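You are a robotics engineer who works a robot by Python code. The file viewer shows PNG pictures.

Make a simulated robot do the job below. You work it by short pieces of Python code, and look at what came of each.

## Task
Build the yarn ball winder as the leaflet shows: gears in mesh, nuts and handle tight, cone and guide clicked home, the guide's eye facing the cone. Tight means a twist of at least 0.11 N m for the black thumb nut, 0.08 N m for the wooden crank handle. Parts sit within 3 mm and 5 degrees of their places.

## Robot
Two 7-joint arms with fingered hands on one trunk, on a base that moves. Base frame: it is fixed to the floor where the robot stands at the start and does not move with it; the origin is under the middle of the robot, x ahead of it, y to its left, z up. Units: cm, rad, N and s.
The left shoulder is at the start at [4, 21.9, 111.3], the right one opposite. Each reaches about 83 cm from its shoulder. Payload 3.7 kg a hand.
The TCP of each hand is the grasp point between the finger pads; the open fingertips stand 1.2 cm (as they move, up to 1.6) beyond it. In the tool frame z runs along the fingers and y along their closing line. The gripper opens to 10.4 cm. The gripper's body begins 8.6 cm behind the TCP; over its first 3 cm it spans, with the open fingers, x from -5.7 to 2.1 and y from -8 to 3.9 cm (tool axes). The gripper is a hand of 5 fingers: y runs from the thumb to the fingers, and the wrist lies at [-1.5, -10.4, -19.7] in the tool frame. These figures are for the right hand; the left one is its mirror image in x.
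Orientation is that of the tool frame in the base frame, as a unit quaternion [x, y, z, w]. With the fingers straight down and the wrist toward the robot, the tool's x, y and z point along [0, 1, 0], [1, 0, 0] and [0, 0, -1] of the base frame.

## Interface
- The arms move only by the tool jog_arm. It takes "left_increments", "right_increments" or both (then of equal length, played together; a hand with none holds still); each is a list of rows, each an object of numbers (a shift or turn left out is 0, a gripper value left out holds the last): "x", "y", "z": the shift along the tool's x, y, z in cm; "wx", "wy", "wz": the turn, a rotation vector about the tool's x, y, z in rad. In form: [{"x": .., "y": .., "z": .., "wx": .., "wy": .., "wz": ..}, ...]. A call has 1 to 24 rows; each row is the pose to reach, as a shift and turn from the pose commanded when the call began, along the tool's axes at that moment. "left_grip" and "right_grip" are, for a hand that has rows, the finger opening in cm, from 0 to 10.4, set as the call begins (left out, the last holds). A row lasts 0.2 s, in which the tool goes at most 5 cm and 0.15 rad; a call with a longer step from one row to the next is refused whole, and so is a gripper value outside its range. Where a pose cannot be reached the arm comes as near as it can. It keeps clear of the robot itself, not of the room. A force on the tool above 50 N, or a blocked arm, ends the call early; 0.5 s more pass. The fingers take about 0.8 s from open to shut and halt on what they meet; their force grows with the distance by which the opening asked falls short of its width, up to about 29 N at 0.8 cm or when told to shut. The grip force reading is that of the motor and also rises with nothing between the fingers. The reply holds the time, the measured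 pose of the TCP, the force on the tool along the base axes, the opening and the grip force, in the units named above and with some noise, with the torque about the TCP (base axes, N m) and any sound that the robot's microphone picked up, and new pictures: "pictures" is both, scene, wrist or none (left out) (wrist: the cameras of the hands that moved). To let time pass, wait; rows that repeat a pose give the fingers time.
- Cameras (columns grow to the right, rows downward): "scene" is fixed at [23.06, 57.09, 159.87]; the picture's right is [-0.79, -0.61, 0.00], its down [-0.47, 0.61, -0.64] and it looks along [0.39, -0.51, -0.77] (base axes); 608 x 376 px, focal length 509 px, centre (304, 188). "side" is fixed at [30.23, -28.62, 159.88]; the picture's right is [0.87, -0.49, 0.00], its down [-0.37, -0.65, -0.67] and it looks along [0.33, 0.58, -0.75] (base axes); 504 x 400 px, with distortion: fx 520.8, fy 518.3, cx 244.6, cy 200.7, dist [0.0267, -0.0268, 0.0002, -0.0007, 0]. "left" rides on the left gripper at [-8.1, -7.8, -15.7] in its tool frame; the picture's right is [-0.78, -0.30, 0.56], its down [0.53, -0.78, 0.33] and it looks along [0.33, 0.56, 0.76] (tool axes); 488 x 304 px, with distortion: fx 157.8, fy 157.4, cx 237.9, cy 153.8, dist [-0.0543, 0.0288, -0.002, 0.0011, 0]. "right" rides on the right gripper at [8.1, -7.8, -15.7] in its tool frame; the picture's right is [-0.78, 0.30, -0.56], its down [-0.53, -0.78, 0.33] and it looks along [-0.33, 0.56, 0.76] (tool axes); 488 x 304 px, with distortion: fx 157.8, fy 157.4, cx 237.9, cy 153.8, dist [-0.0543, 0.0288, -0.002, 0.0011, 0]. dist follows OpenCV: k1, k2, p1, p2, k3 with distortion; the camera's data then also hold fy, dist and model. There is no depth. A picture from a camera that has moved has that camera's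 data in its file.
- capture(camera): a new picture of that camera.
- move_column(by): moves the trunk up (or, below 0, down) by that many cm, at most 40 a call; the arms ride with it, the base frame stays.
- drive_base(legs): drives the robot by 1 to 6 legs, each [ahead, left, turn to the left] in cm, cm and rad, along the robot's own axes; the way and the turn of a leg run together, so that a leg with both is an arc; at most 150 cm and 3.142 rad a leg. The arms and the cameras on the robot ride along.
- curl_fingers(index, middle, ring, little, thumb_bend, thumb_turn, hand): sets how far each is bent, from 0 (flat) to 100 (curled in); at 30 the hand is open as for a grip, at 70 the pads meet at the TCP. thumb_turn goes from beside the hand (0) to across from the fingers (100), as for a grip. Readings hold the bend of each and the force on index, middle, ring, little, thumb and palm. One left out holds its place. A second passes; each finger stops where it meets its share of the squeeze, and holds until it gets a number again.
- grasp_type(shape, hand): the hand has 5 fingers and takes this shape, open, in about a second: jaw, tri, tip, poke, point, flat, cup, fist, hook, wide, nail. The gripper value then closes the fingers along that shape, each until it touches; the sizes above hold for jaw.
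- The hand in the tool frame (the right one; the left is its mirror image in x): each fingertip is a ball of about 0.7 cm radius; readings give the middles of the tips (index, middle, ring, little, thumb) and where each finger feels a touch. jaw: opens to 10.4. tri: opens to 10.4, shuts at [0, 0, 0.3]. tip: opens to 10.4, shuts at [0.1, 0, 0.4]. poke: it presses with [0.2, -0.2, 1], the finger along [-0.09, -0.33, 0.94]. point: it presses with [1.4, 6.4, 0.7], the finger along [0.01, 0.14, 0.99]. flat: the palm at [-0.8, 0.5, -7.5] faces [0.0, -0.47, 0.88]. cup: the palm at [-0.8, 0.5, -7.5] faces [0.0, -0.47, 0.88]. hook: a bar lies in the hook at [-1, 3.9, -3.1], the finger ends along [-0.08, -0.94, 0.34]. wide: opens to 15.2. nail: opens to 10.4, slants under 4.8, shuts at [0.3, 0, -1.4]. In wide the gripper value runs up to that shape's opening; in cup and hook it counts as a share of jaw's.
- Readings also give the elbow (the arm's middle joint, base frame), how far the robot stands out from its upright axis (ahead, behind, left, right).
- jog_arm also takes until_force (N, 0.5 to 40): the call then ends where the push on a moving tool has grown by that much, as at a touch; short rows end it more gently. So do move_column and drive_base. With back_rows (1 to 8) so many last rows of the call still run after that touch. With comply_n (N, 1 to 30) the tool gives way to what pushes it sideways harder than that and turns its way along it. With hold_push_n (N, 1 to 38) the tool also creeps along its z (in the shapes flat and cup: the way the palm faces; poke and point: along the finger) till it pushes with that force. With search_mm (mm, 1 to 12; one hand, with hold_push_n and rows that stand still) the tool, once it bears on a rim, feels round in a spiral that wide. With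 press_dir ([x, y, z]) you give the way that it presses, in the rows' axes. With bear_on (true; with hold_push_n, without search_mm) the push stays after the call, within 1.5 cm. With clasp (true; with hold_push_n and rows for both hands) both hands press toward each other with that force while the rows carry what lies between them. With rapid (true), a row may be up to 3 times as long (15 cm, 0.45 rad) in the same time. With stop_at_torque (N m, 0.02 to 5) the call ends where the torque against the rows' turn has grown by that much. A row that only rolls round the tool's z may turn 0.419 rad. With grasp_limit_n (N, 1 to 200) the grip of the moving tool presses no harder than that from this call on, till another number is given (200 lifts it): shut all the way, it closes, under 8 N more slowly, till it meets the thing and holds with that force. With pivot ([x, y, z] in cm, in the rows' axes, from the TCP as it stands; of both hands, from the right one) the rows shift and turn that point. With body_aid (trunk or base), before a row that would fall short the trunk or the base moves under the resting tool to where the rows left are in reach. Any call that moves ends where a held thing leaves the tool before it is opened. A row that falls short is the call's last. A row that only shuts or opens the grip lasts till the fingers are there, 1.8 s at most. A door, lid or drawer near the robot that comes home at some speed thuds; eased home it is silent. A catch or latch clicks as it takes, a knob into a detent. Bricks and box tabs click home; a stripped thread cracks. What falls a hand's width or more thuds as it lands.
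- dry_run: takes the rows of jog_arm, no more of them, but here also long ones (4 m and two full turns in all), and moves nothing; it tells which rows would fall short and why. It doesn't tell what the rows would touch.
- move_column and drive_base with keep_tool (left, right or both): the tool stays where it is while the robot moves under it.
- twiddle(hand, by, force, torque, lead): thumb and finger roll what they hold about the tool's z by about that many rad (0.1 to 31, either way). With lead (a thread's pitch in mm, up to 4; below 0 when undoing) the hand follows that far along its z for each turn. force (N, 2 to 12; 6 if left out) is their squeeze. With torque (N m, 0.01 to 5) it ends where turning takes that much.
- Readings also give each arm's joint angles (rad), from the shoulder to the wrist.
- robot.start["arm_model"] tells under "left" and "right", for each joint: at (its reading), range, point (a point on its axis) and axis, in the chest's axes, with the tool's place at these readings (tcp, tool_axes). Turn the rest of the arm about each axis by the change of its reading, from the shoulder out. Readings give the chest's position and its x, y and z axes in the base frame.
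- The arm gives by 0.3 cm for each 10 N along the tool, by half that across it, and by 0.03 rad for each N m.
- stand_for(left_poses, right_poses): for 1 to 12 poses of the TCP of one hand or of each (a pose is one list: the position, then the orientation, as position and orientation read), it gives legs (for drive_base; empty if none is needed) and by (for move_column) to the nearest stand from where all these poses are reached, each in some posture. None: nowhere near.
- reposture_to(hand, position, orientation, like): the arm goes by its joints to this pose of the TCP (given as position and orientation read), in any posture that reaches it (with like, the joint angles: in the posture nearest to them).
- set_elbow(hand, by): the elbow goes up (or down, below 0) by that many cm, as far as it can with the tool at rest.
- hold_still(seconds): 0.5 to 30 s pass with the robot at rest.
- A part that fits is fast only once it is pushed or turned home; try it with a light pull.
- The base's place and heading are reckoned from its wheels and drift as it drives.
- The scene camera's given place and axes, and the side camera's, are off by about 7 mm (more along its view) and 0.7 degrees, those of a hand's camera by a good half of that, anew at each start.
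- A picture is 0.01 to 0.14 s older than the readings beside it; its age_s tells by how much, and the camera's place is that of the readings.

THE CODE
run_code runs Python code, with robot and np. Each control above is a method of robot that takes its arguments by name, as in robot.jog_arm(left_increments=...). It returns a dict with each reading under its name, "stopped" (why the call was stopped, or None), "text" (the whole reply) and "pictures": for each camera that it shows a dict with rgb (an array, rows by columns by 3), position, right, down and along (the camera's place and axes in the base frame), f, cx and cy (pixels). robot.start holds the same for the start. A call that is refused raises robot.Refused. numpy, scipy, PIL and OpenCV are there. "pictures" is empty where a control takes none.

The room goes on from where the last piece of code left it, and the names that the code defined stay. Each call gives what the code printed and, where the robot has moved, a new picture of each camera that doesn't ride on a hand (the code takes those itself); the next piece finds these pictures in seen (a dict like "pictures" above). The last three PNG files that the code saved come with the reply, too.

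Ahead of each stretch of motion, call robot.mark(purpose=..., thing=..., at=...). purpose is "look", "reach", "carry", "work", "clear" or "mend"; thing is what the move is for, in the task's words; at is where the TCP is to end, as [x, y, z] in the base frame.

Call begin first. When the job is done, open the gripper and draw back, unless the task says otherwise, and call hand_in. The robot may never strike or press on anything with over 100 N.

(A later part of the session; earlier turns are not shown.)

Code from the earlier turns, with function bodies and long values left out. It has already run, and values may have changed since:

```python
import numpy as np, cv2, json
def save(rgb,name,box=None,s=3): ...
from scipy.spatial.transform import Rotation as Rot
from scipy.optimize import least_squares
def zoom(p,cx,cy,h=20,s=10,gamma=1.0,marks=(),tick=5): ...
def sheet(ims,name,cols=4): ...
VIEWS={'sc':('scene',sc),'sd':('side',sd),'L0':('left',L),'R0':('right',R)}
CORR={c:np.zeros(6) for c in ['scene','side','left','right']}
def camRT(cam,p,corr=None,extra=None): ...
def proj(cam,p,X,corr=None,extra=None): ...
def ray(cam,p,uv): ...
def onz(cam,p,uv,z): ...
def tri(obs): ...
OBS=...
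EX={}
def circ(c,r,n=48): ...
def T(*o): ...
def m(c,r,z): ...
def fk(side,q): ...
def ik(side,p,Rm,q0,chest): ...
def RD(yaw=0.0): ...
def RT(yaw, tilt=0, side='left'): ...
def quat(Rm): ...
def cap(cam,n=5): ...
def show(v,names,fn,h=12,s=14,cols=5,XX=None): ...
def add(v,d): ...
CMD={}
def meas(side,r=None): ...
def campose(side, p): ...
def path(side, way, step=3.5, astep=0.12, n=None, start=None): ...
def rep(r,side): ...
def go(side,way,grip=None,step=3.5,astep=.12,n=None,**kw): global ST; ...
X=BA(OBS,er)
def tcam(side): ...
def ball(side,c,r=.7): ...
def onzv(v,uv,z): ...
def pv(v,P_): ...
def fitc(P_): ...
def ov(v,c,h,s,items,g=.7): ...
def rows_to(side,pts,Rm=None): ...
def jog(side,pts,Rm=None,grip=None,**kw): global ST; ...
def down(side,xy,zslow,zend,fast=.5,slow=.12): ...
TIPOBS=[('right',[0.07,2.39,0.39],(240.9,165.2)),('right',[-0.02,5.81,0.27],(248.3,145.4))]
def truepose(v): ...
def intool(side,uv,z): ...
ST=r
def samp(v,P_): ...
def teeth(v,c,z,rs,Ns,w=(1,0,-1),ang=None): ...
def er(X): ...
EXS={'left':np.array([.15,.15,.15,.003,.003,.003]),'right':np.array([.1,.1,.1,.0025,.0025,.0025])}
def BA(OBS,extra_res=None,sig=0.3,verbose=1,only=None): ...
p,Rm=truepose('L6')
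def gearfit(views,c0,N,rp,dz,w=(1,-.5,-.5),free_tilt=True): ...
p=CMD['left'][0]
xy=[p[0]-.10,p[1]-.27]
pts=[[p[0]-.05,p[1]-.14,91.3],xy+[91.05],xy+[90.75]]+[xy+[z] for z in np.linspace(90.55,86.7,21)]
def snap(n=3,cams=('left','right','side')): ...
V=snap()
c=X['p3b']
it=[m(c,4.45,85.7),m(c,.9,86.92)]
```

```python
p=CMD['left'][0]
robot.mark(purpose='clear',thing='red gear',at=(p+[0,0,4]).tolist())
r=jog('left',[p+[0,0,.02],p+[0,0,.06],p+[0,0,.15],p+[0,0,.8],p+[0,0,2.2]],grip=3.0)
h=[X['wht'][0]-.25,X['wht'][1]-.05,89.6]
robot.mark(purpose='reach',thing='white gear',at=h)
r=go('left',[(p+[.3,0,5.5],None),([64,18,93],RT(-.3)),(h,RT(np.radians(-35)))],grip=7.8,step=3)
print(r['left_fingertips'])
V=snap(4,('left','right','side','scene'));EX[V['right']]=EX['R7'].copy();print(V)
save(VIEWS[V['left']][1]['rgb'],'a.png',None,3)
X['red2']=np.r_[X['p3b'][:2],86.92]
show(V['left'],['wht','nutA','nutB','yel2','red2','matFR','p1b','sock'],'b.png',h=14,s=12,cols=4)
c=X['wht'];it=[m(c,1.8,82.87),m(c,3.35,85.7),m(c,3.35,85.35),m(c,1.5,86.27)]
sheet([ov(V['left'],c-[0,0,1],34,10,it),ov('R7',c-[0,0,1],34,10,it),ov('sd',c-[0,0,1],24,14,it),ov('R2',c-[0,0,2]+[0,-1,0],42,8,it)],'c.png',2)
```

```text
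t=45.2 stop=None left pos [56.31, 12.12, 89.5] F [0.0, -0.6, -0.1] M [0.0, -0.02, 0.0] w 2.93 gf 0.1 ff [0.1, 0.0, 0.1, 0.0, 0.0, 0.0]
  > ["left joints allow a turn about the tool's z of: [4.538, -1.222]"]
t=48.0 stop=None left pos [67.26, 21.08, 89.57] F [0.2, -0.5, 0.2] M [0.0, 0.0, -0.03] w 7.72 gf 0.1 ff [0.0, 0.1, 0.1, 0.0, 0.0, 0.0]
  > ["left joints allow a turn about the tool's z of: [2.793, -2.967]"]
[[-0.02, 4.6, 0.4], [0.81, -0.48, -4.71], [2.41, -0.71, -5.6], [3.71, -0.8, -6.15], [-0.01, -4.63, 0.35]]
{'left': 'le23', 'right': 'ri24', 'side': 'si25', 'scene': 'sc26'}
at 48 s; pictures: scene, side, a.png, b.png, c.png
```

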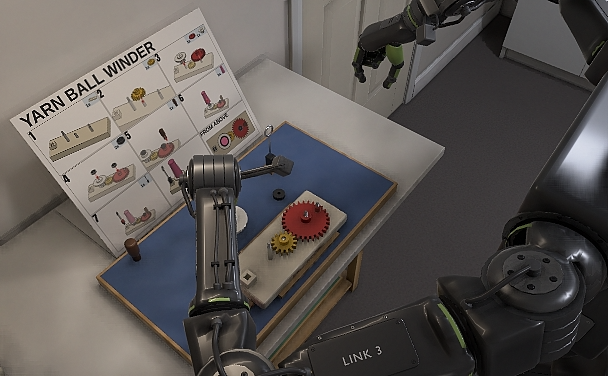

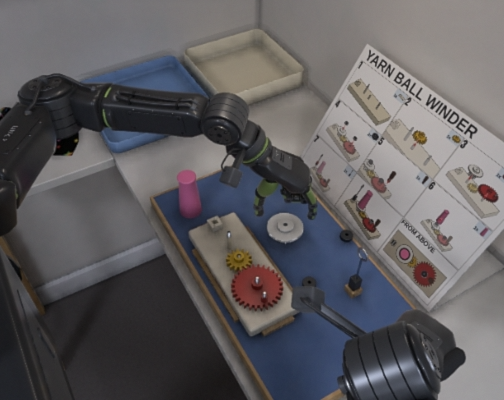

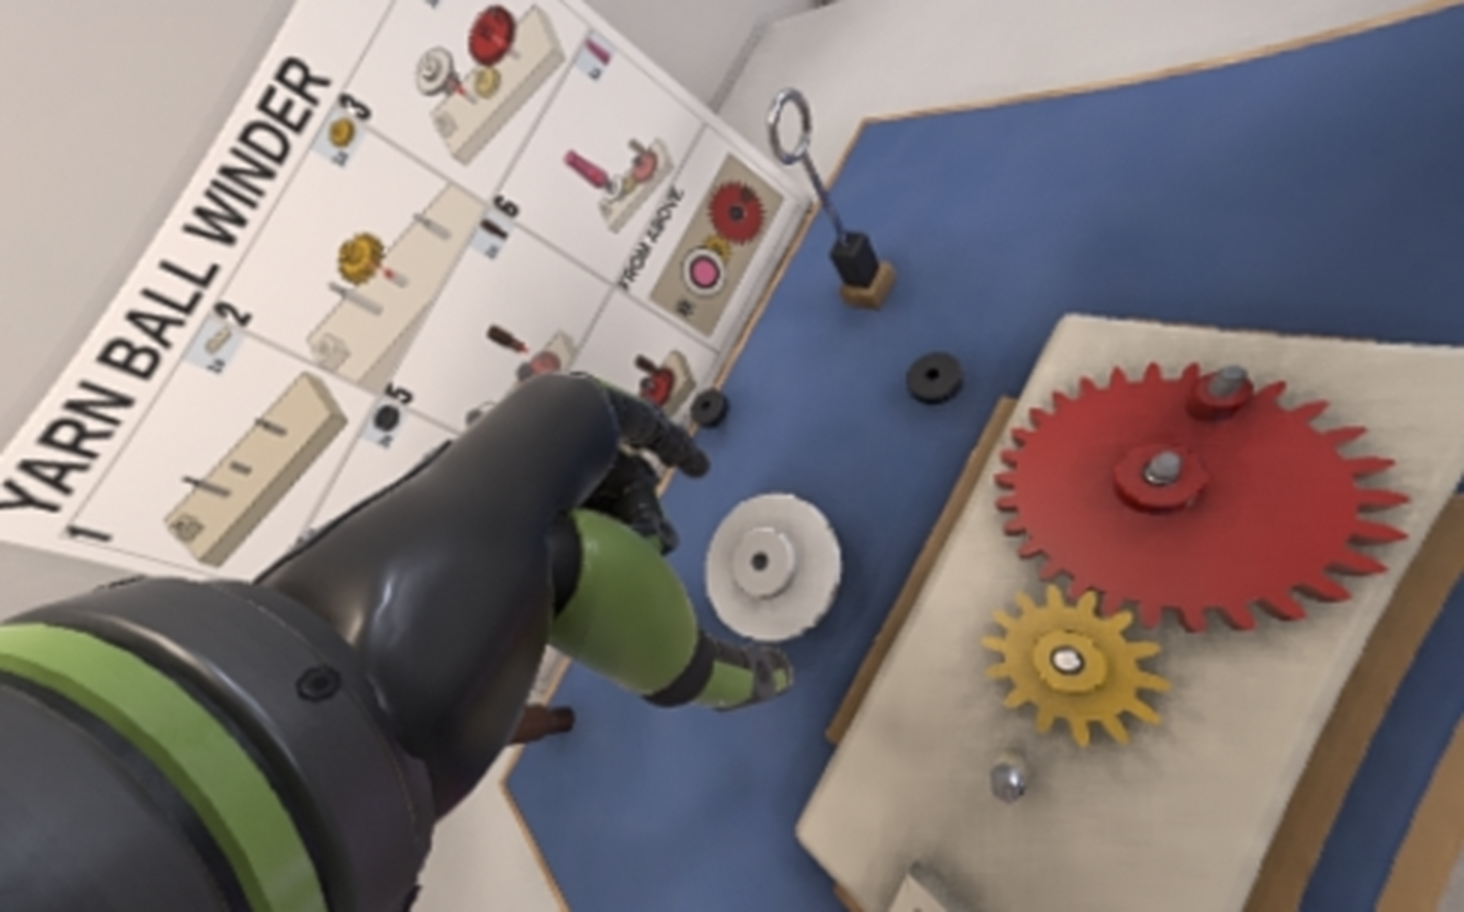

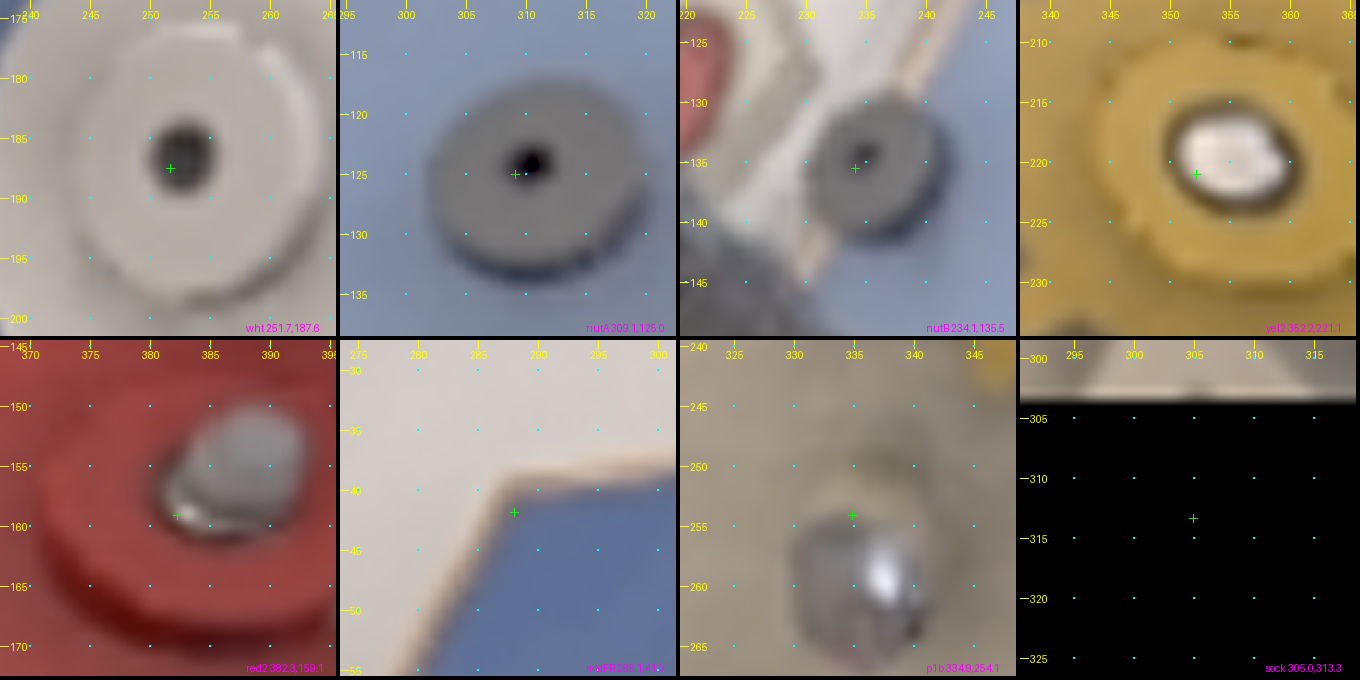

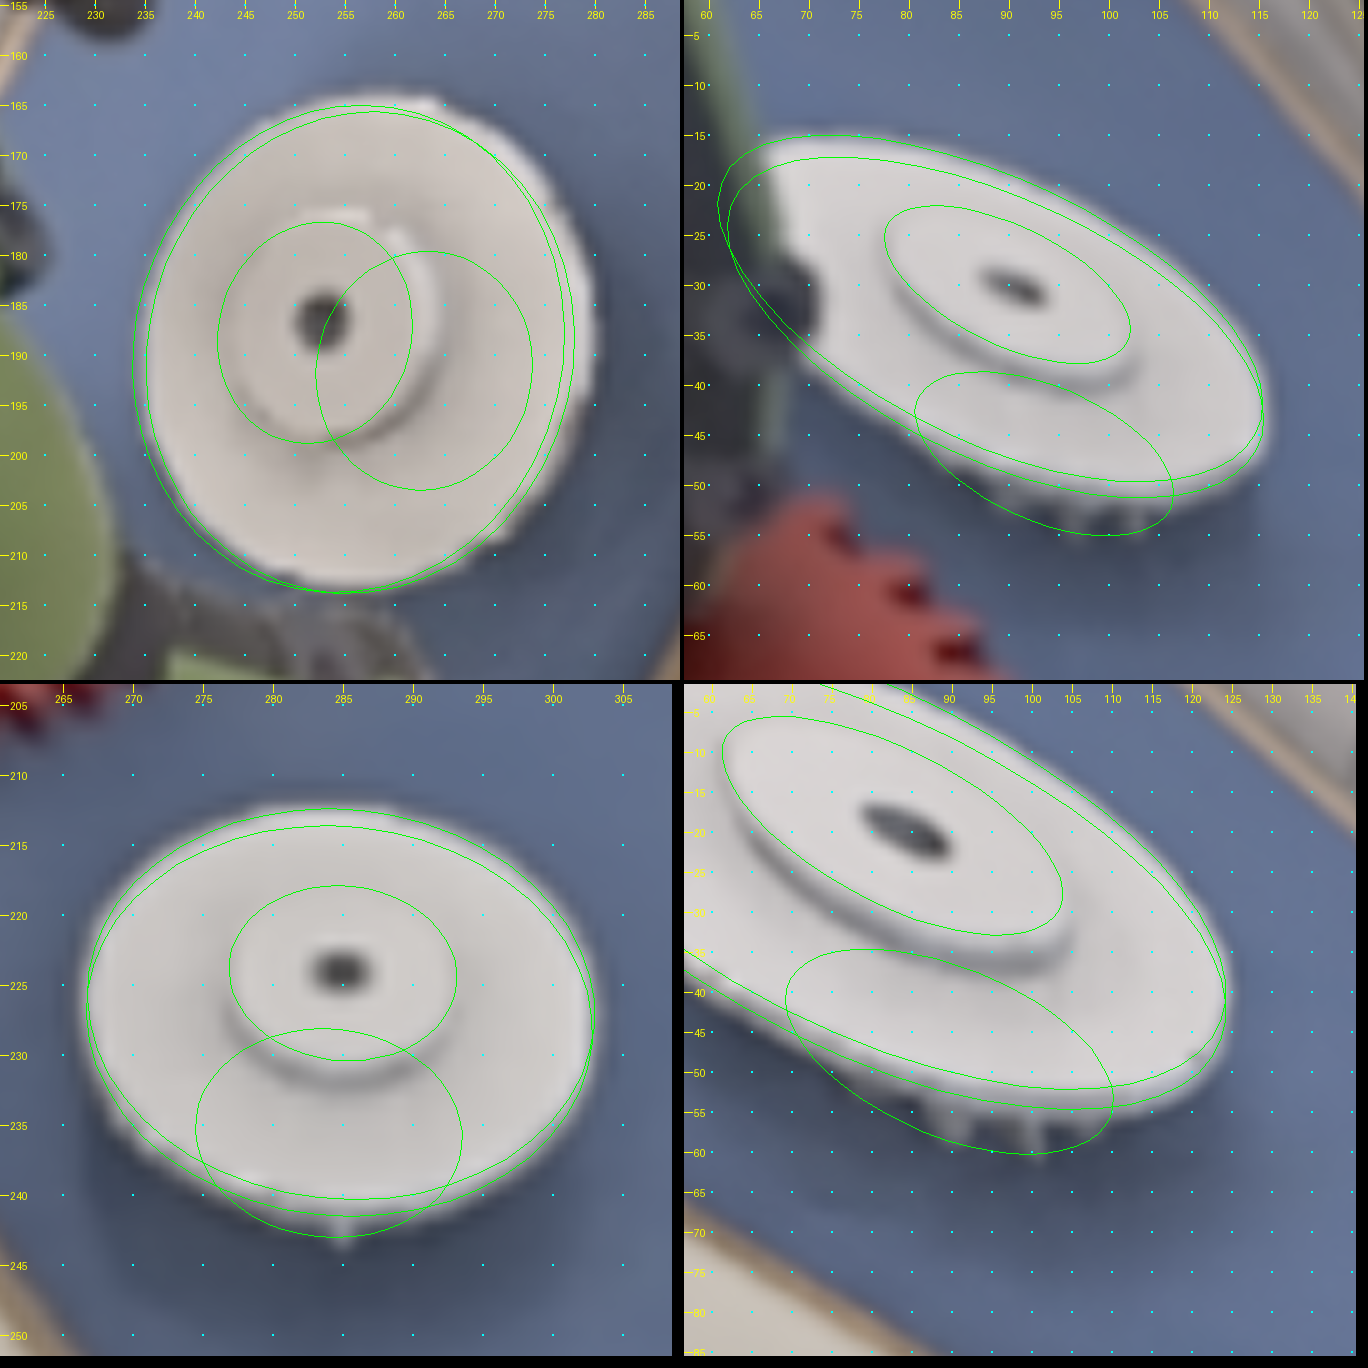

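```python
v=V['left']
add(v,{'wht':(252.8,186.7),'nutA':(310.2,124.3),'nutB':(235.0,134.3),'yel2':(355.1,219.7),'matFR':(287.4,40.6)})
BA(OBS,er)
p,Rm=truepose(v);print(p,Rm.T@(X['wht']-p),CMD['left'][0],np.degrees(Rot.from_matrix(CMD['left'][1].T@Rm).as_rotvec()))
for vv,uvs in [('R2',[(90.6,59.6),(100.7,60.6),(107.3,57.8)]),('sd',[(285,243.3)]),('R7',[(96.7,55.6),(102.7,54.5)])]:
    for z in(82.7,82.9):
        P_=onzv(vv,uvs,z)-X['wht'];print(vv,z,np.hypot(P_[:,0],P_[:,1]).round(2),np.degrees(np.arctan2(P_[:,1],P_[:,0])).round(1))
gearfit([v,V['side'],V['scene']],X['yel2'],14,2.05,1.05,w=(1,0,-1))
gearfit([v],np.r_[X['p3b'][:2],86.92],28,4.2,1.22,w=(1,-.5,-.5))
print('p1top',[onzv(v,(335.3,260.5),z).round(2) for z in(88.8,89.5)],'p3top',onzv(v,(388,154.5),88.0))
print('stud',T((v,(410,125.5)),(V['side'],(264,292.5))))
ft=ST['left_fingertips']
sheet([zoom(VIEWS[v][1],232,152,12,20,.6,[ball('left',ft[0])]),ov(V['side'],X['p3b']+[0,0,2],24,10,[]),ov(V['scene'],X['p3b']+[0,0,2],24,10,[])],'a.png',3)
```

```text
cost 45.026110017618365
scene [ 0.6084 -0.3506 -0.5534  0.0054 -0.0001 -0.0059]
side [ 0.4609 -0.6751 -0.1565  0.0057  0.0036  0.0044]
left [-0.0853  0.0375  0.5177 -0.0039  0.0052  0.0025]
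right [-0.0813  0.2029  0.5957 -0.0021  0.0005  0.004 ]
yel [59.12 -2.33 84.71] {}
nutA [65.31  9.41 84.03] {'le23': [-0.0, -0.5]}
nutB [77.32 14.65 84.05] {}
wht [67.58 20.9  86.25] {}
red [68.33 33.27 84.87] {}
sock [56.65 28.07 86.16] {}
cone [55.09 35.8  92.02] {}
matFR [77.93 -8.09 82.62] {'L2': [0.1, 0.6], 'le23': [0.7, 0.1]}
matFL [78.6  42.35 82.59] {}
leafTL [ 95.62  37.78 106.4 ] {}
p1b [56.55 22.31 84.87] {}
p2b [56.5  18.66 84.86] {}
p3b [56.5  12.36 84.88] {}
yh [56.61 18.71 90.14] {}
yel2 [56.48 18.62 86.77] {}
rh [56.6  12.66 91.29] {}
matNR [49.38 -7.86 82.53] {}
{'L2': [-0.02, -0.09, 0.03], 'L4': [0.03, -0.01, -0.14], 'L5': [-0.0, -0.04, -0.06], 'L6': [-0.11, 0.02, 0.12], 'R7': [-0.01, 0.06, -0.06], 'le23': [-0.12, 0.07, 0.07]}
[67.53962342 20.94180097 89.73064017] [-0.00912482  0.04316261  3.48423369] [67.3264814  20.88161035 89.6       ] [-0.21137803 -0.03829946  0.14336949]
R2 82.7 [1.77 1.72 1.66] [-147.2 -115.2  -80.8]
R2 82.9 [1.96 1.9  1.77] [-146.1 -117.5  -86.4]
sd 82.7 [1.75] [-116.1]
sd 82.9 [1.9] [-116.9]
R7 82.7 [1.84 1.64] [-116.8  -79.7]
R7 82.9 [2.04 1.79] [-117.2  -84.1]
le23 [(22, 17.6, 16.9), (67, 16.0, 17.8), (112, 21.0, 17.1), (157, 21.2, 17.6), (202, 23.0, 17.0), (247, 17.0, 18.1), (292, 14.1, 16.6), (337, 14.3, 16.9)]
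si25 [(22, 4.3, 17.2), (67, 4.2, 16.9), (112, 3.4, 15.7), (157, 2.2, 17.7), (202, 2.8, 18.6), (247, 2.6, 19.7), (292, 1.5, 19.2), (337, 1.7, 17.1)]
sc26 [(22, 4.8, 13.3), (67, 4.9, 17.5), (112, 6.1, 18.3), (157, 6.9, 18.5), (202, 9.8, 19.8), (247, 7.0, 21.0), (292, 8.6, 15.6), (337, 6.1, 16.0)]
le23 [(22, 8.8, 5.3), (67, 7.9, 6.4), (112, 10.4, 5.7), (157, 17.9, 5.2), (202, 17.3, 4.6), (247, 6.9, 4.1), (292, 14.6, 3.8), (337, 10.7, 4.2)]
p1top [array([56.51, 22.22, 88.8 ]), array([56.53, 22.08, 89.5 ])] p3top [56.40409514 12.43750364 88.        ]
stud [55.95348951  9.33049948 88.00740011]
at 48 s; pictures: a.png
```

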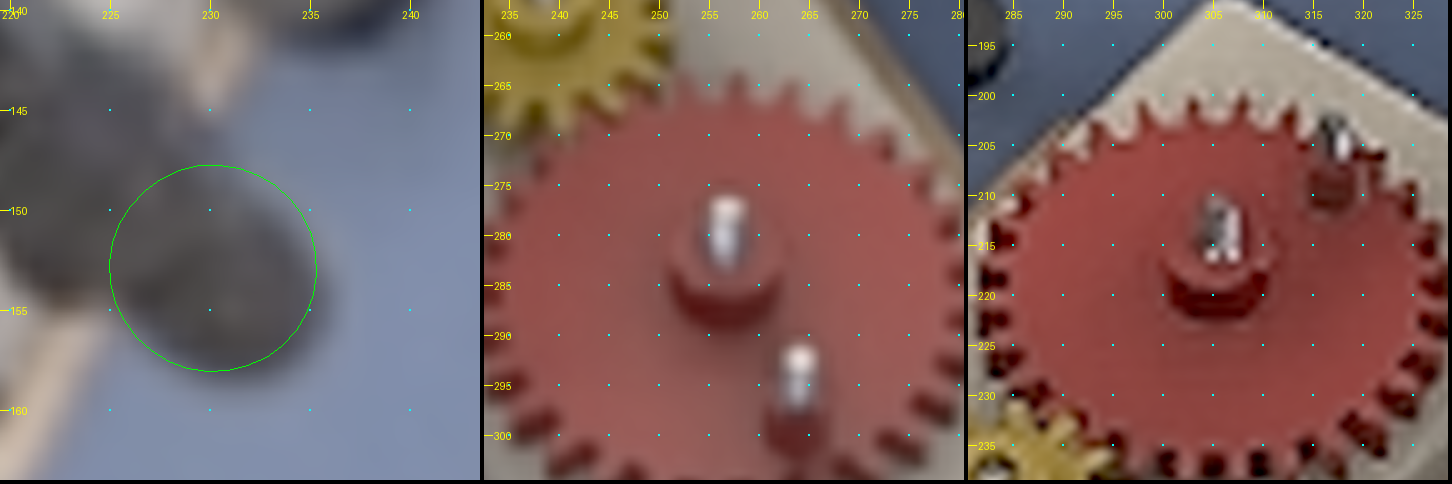

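```python
p=CMD['left'][0];xy=p[:2].tolist()
robot.mark(purpose='reach',thing='white gear',at=xy+[85.72])
r=jog('left',[xy+[z] for z in(89.1,88.6,88.1,87.6,87.1,86.65,86.25,85.95,85.72)],until_force=2.5)
v=snap(3,('left',))['left'];ft=ST['left_fingertips']
zoom(VIEWS[v][1],240,183,44,10,.7,[ball('left',ft[0]),ball('left',ft[4]),proj('left',tcam('left'),circ([0,0,.15],3.4)),proj('left',tcam('left'),[0,0,-.4])]).save('a.png')
```

```text
t=51.0 stop=None left pos [67.32, 21.12, 85.87] F [-0.3, -0.2, -0.1] M [-0.01, -0.03, -0.03] w 7.72 gf 0.1 ff [0.0, 0.1, 0.1, 0.0, 0.0, 0.1]
  > ["left joints allow a turn about the tool's z of: [2.793, -2.967]"]
at 51 s; pictures: scene, side, a.png
```

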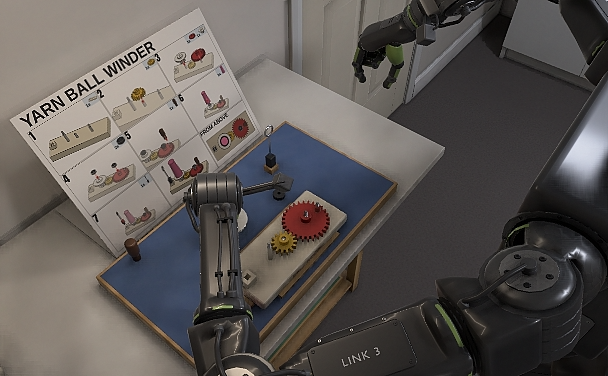

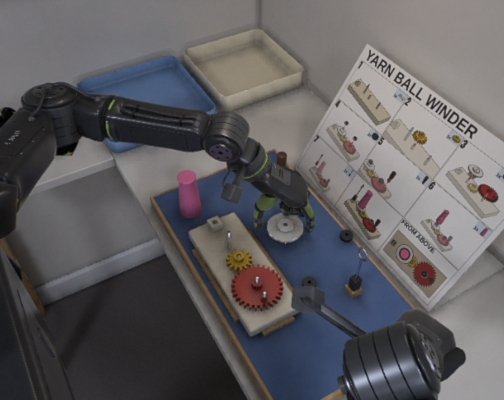

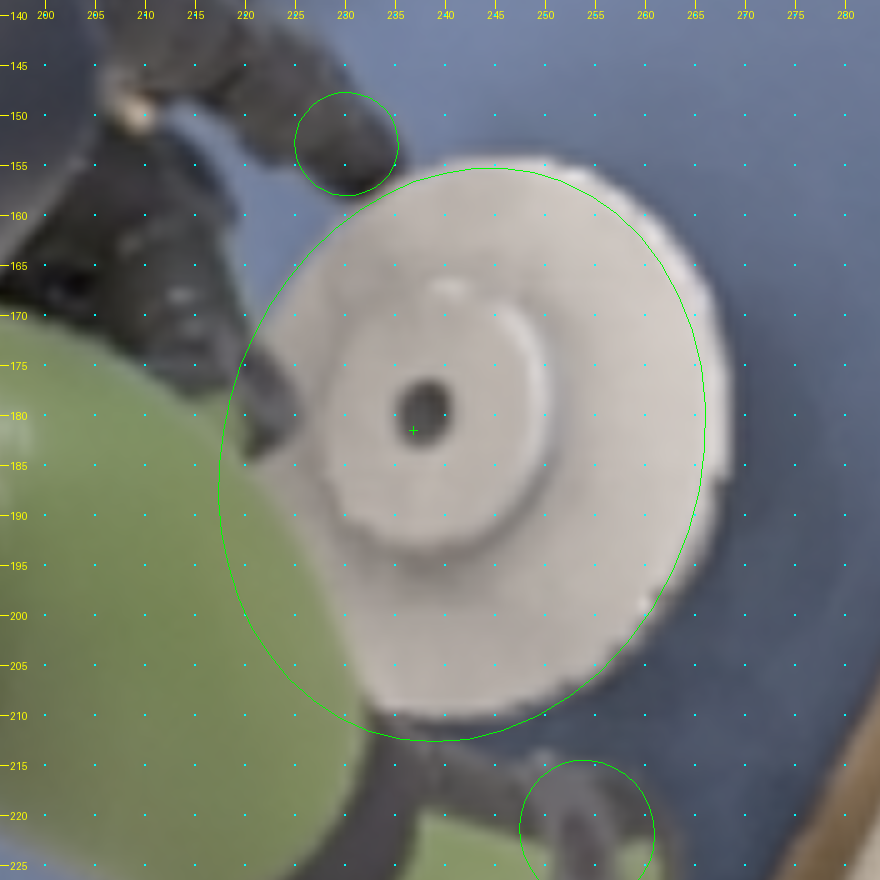

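```python
o=intool('left',(237.8,179.9),-.38);print(o)
p0,R0_=CMD['left'];p=p0+R0_@np.array([o[0]+.04,o[1],0.03])
robot.mark(purpose='reach',thing='white gear',at=p.tolist())
r=jog('left',[p]*6,grip=0,grasp_limit_n=10)
print(r['left_fingertips'])
if r['left_gripper_force']>5 and r['left_grip_width']>5.5:
    h=[X['p1b'][0]-.25,X['p1b'][1]-.05,93.8]
    robot.mark(purpose='carry',thing='white gear',at=h)
    r=go('left',[(p+[0,0,5],None),([63,21.6,94.5],RT(-.3)),(h,RT(np.radians(1)))],step=2.4,astep=.1)
    print(r['left_fingertips'])
    V=snap(4,('left','right','side','scene'));EX[V['right']]=EX['R7'].copy();print(V)
    save(VIEWS[V['left']][1]['rgb'],'a.png',None,3);save(VIEWS[V['right']][1]['rgb'],'b.png',(0,0,200,160),5)
```

```text
[-0.17689948  0.12947638 -0.38      ]
t=52.6 stop=None left pos [67.31, 20.89, 85.68] F [0.0, 0.4, 0.3] M [-0.01, -0.01, -0.01] w 6.11 gf 10.1 ff [9.4, 0.0, 0.0, 0.0, 9.4, 0.1]
  > ["left joints allow a turn about the tool's z of: [2.793, -2.967]", 'left_touch: [[-0.06, 3.3, 0.41], -, -, -, [0.11, -3.5, 0.36]]']
[[0.06, 3.87, 0.49], [0.89, -0.4, -5.48], [2.48, -0.63, -6.29], [3.59, -0.71, -6.76], [-0.03, -3.85, 0.32]]
t=55.4 stop=None left pos [56.57, 22.5, 94.0] F [0.6, 0.6, -0.2] M [0.02, -0.04, -0.01] w 6.11 gf 10.2 ff [9.2, 0.0, 0.1, 0.0, 9.1, 0.0]
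  > ["left joints allow a turn about the tool's z of: [4.014, -1.745]", 'left_touch: [[0.05, 3.37, 0.42], -, -, -, [-0.14, -3.47, 0.35]]']
[[0.06, 3.87, 0.49], [0.83, -0.14, -5.96], [2.53, -0.4, -6.48], [3.69, -0.49, -7.04], [-0.1, -3.97, 0.35]]
{'left': 'le28', 'right': 'ri29', 'side': 'si30', 'scene': 'sc31'}
at 55 s; pictures: scene, side, a.png, b.png
```

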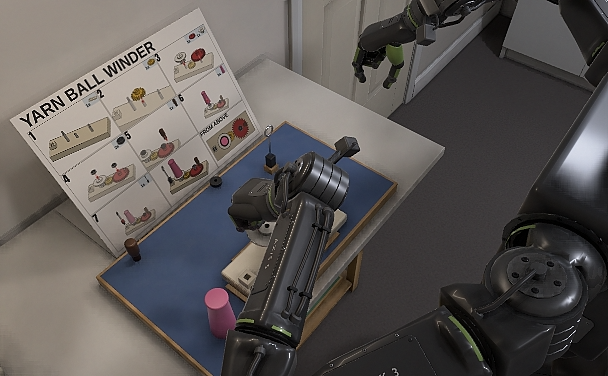

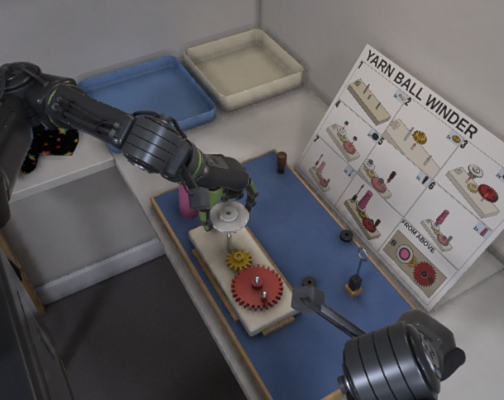

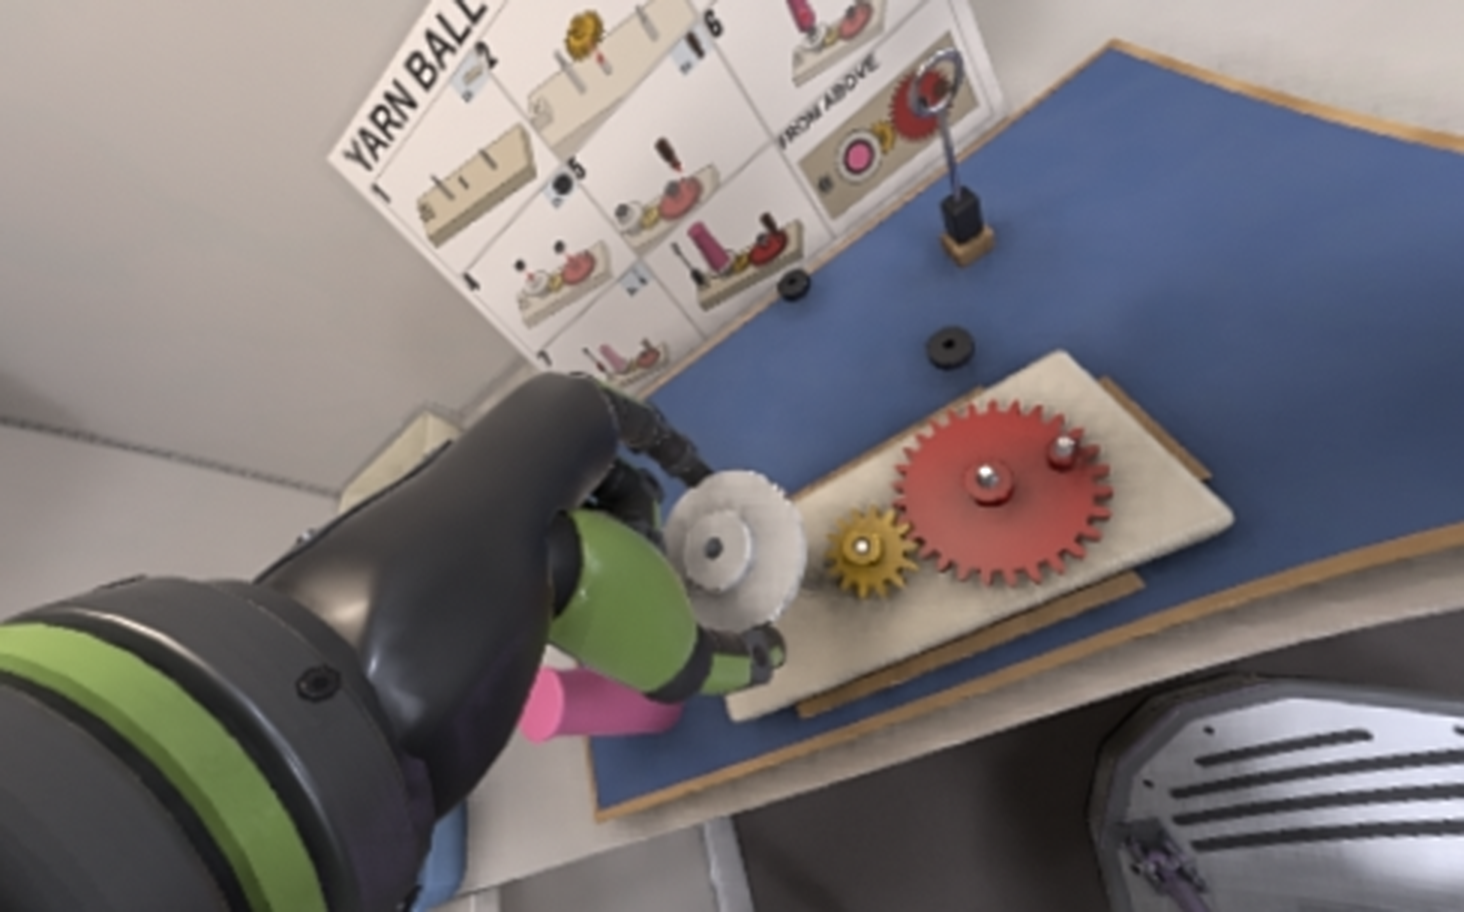

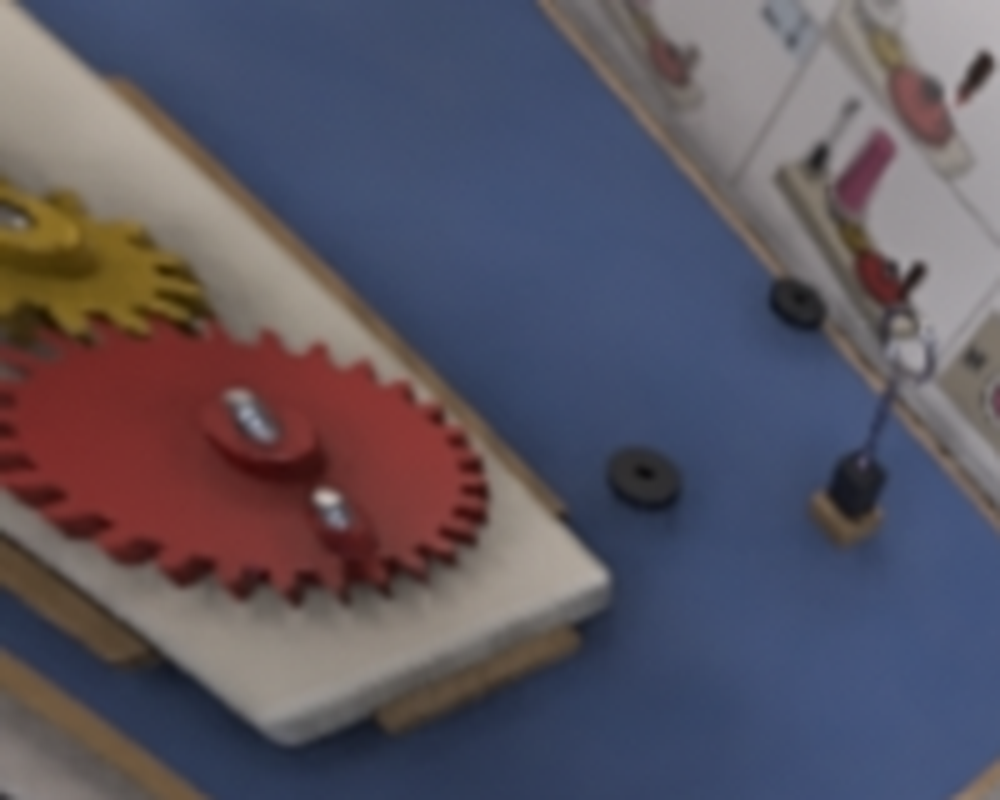

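```python
X['wh']=np.array([56.7,22.4,94.35]);X['p3t']=np.r_[X['p3b'][:2],88.05];X['stud2']=np.array([55.95,9.33,88.0])
show(V['left'],['nutA','nutB','yel2','p3t','stud2','matFR','wh'],'a.png',h=12,s=14,cols=4)
c=X['wh'];it=[c,m(c,3.4,c[2]-.55),m(c,1.8,c[2]-3.5)]
sheet([ov(V['left'],c-[0,0,1],34,10,it),ov(V['side'],c-[0,0,2],28,12,it+[np.r_[X['p1b'][:2],89.5]]),ov(V['scene'],c-[0,0,1],28,12,it)],'b.png',2)
```

```text
at 55 s; pictures: a.png, b.png
```

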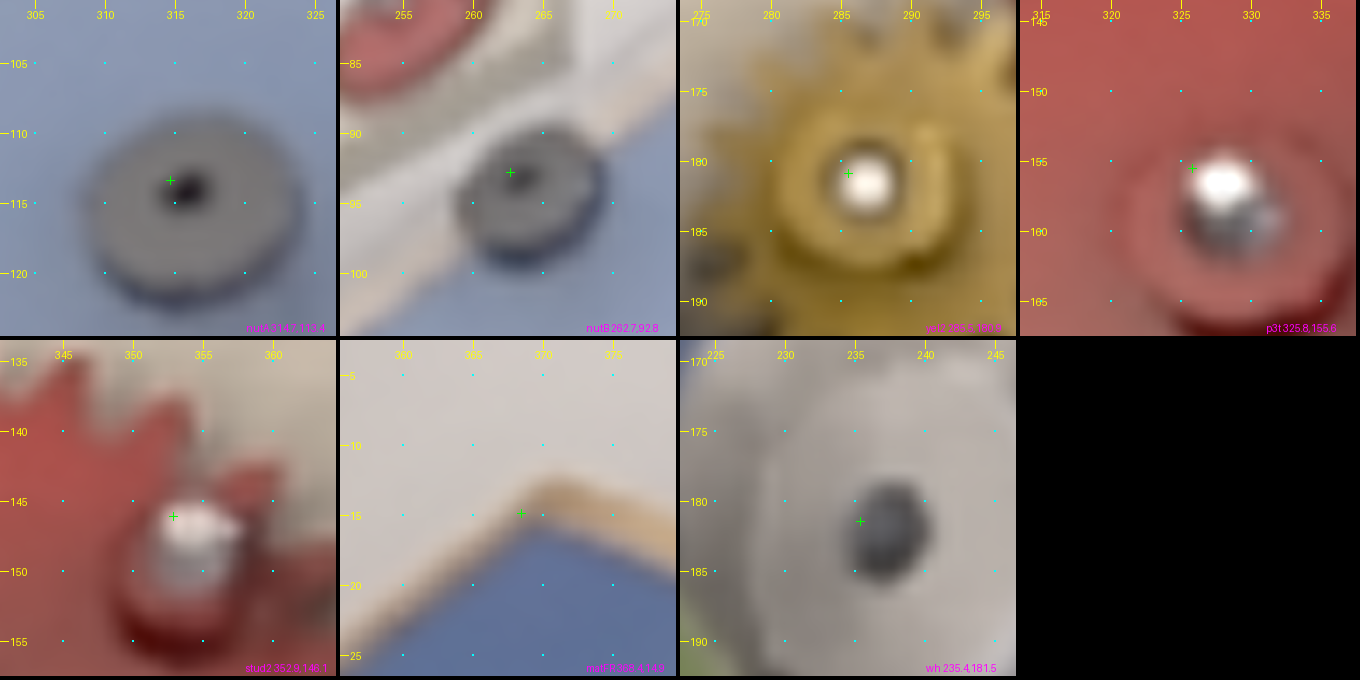

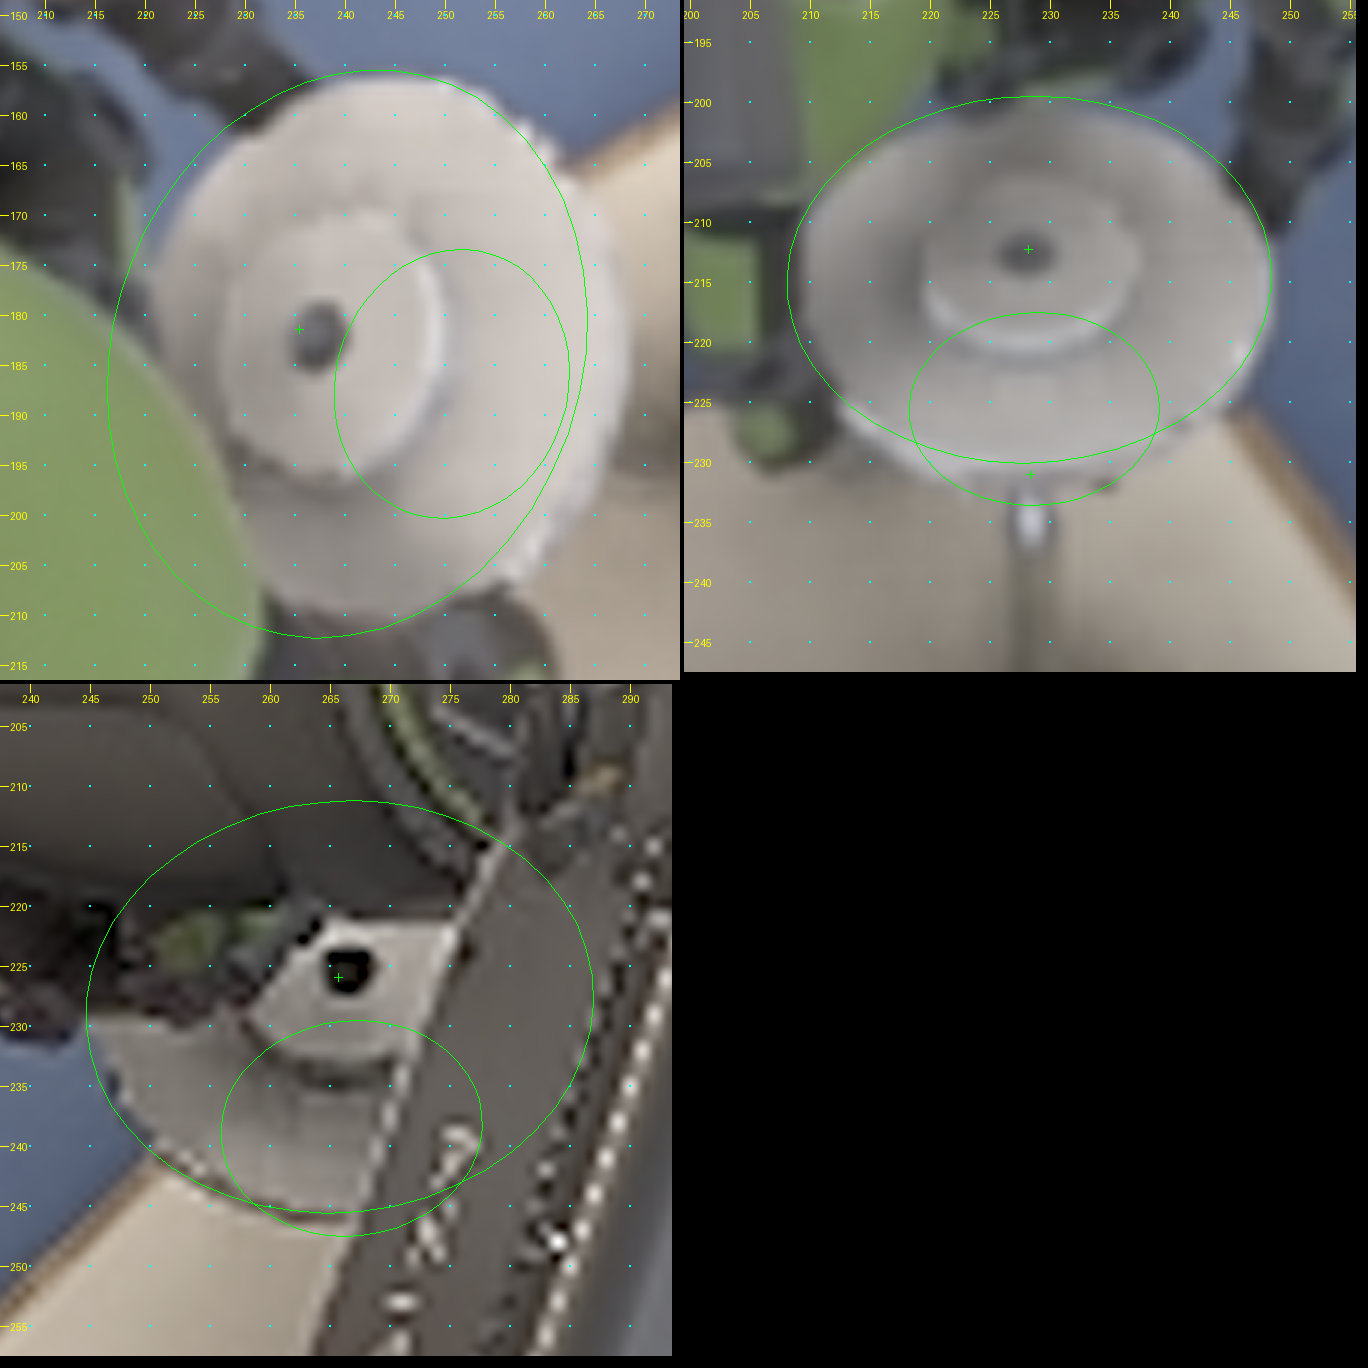

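```python
v=V['left']
add(v,{'nutA':(315.9,114.1),'nutB':(263.4,93.2),'yel2':(286.6,181.4),'matFR':(369.6,15.6),'wh':(237.3,182.2)})
add(V['side'],{'wh':(228.0,212.8)});add(V['scene'],{'wh':(266.5,225.3)})
BA(OBS,er)
p,Rm=truepose(v);print(p,Rm.T@(X['wh']-p),CMD['left'][0],np.degrees(Rot.from_matrix(CMD['left'][1].T@Rm).as_rotvec()))
def edges(v,c,z,r0,angs,w=(1,0,-1),sign=-1,span=.45):
    # radial edge positions, as pixels
    out=[]
    for a in np.radians(angs):
        rs=np.linspace(r0-span,r0+span,61);P_=np.c_[c[0]+rs*np.cos(a),c[1]+rs*np.sin(a),np.full(61,z)]
        s=(samp(v,P_[None])[0]@np.array(w,float));g=np.gradient(cv2.GaussianBlur(s[None],(0,0),2)[0])*sign
        k=np.argmax(g[4:-4])+4;out.append((round(float(np.degrees(a))),round(float(rs[k]),2),round(float(g[k]),1)))
    return out
print('before',edges('le23',X['wht'],X['wht'][2]-.6,3.35,np.arange(0,360,20)-36,w=(1,0,0)))
print('now',edges(v,X['wh'],X['wh'][2]-.6,3.35,np.arange(0,360,20),w=(1,0,0)))
c=X['wh'];it=[c,m(c,3.35,c[2]-.6),m(c,3.35,c[2]-1.),m(c,1.8,c[2]-3.5)]
c0=X['wht'];it0=[c0,m(c0,3.35,c0[2]-.6),m(c0,3.35,c0[2]-1.),m(c0,1.8,c0[2]-3.5)]
sheet([ov(v,c-[0,0,1],34,10,it),ov(V['side'],c-[0,0,1],24,14,it),ov('le23',c0-[0,0,1],34,10,it0),ov('sd',c0-[0,0,1],24,14,it0)],'b.png',2)
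```

```text
cost 46.25914355777369
scene [ 0.6244 -0.3338 -0.5153  0.0056 -0.0001 -0.006 ]
side [ 0.5172 -0.7213 -0.1532  0.0051  0.0031  0.0048]
left [-0.0946  0.037   0.5399 -0.0037  0.0054  0.002 ]
right [-0.0799  0.2041  0.6123 -0.0022  0.0005  0.0038]
yel [59.12 -2.34 84.7 ] {}
nutA [65.3   9.4  84.02] {'le23': [-0.0, -0.5]}
nutB [77.32 14.64 84.04] {}
wht [67.58 20.89 86.23] {}
red [68.33 33.25 84.85] {}
sock [56.65 28.06 86.15] {}
cone [55.08 35.78 92.01] {}
matFR [77.93 -8.1  82.6 ] {'L2': [0.1, 0.6], 'le23': [0.7, 0.1]}
matFL [78.6  42.33 82.57] {}
leafTL [ 95.62  37.76 106.37] {}
p1b [56.55 22.3  84.86] {}
p2b [56.5  18.64 84.85] {}
p3b [56.5  12.34 84.86] {}
yh [56.61 18.7  90.13] {}
yel2 [56.48 18.61 86.76] {}
rh [56.61 12.65 91.27] {}
matNR [49.38 -7.87 82.52] {}
wh [56.61 22.26 94.42] {}
{'L4': [0.04, -0.01, -0.14], 'L5': [0.01, -0.05, -0.07], 'L6': [-0.09, 0.02, 0.12], 'R7': [-0.01, 0.06, -0.06], 'le23': [-0.1, 0.07, 0.07], 'le28': [-0.11, -0.06, 0.01]}
[56.67388835 22.26056403 94.08335749] [-0.00037126 -0.06236794 -0.33999407] [56.29558712 22.26423629 93.8       ] [-0.23079154 -0.07229041  0.2151892 ]
before [(-36, 3.44, 5.6), (-16, 3.38, 4.0), (4, 3.38, 4.2), (24, 3.37, 4.4), (44, 3.37, 5.3), (64, 3.38, 7.0), (84, 3.38, 8.0), (104, 3.33, 10.0), (124, 3.35, 8.3), (144, 3.44, 7.0), (164, 3.52, 6.6), (184, 3.47, 5.4), (204, 3.54, 8.9), (224, 3.49, 9.1), (244, 3.43, 8.4), (264, 3.38, 9.3), (284, 3.38, 8.8), (304, 3.4, 6.7)]
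now [(0, 3.26, 6.4), (20, 3.38, 5.6), (40, 3.29, 2.2), (60, 2.96, 1.8), (80, 2.96, 0.2), (100, 3.35, 0.1), (120, 3.21, 0.1), (140, 2.98, 5.2), (160, 3.04, 3.6), (180, 3.2, 4.5), (200, 3.44, 2.3), (220, 3.59, 3.9), (240, 3.59, 5.6), (260, 3.4, 1.2), (280, 3.27, 7.1), (300, 3.35, 7.8), (320, 3.38, 9.2), (340, 3.4, 6.5)]
at 55 s; pictures: b.png
```

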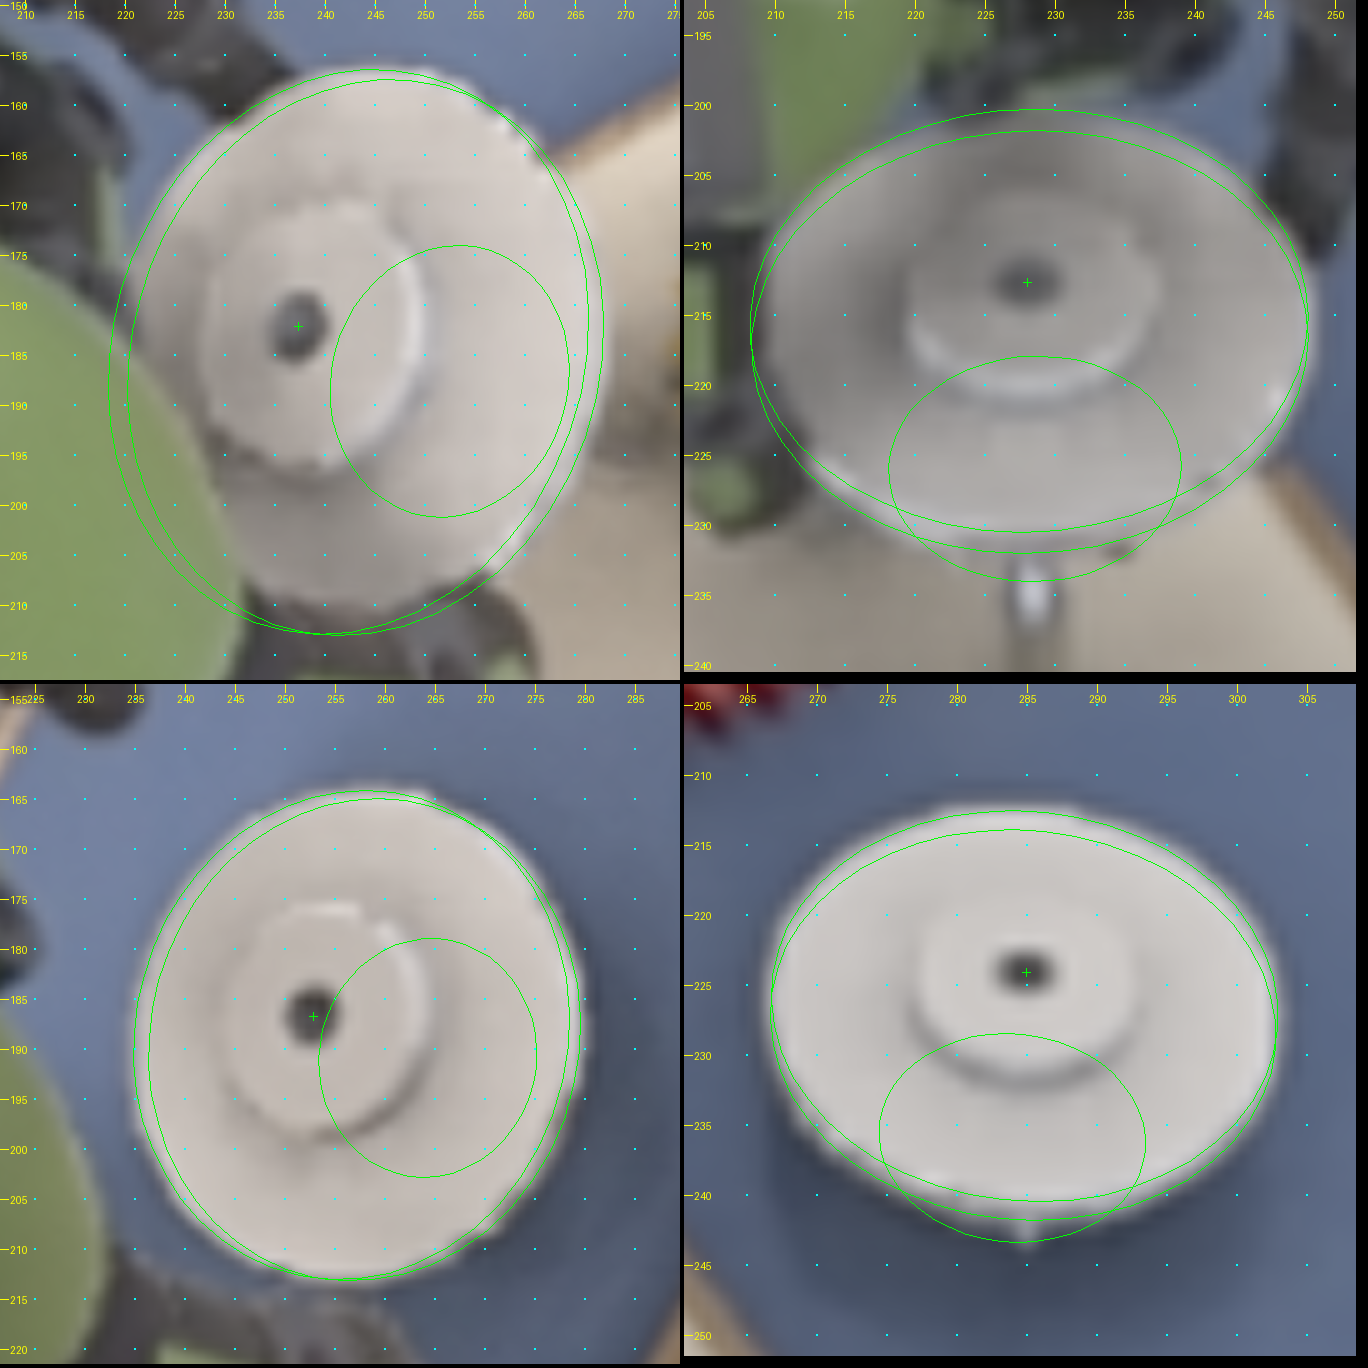

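```python
p=CMD['left'][0].copy();xy=[p[0]-.05,p[1]+.03];z0=ST['left_position'][2]
robot.mark(purpose='carry',thing='white gear',at=xy+[87.75])
zs=[93.35,92.9,92.65,92.45,92.25,92.05,91.8,91.55,91.3,91.0,90.6,90.2,89.8,89.4,89.05,88.8,88.6,88.4,88.2,88.0,87.85,87.7,87.55,87.4]
r=jog('left',[xy+[z] for z in zs],until_force=3)
print('travel',z0-r['left_position'][2])
V=snap(3,('left','side'))
c=np.r_[X['p1b'][:2],88.36];it=[c,m(c,3.35,c[2]-.6),m(c,1.5,c[2])]
sheet([ov(V['left'],c-[0,1,1],44,8,it),ov(V['side'],c-[0,1,1],29,12,it)],'b.png',2)
```

```text
t=60.6 stop=stopped in row 24 (left hand): the force on the tool changed by as much as was asked; the commanded pose now lies on the row's line, as far along as the tool got left pos [56.32, 22.34, 87.97] F [2.1, -1.1, -0.3] M [-0.02, 0.05, 0.02] w 6.1 gf 9.6 ff [10.4, 0.0, 0.0, 0.1, 8.8, 0.0]
  > ["left joints allow a turn about the tool's z of: [4.014, -1.745]", "stopped in row 24 (left hand): the force on the tool changed by as much as was asked; the commanded pose now lies on the row's line, as far along as the tool got", 'left_touch: [[-0.07, 3.47, 0.41], -, -, -, [0.11, -3.27, 0.24]]']
travel 6.030000000000001
at 61 s; pictures: scene, side, b.png
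```

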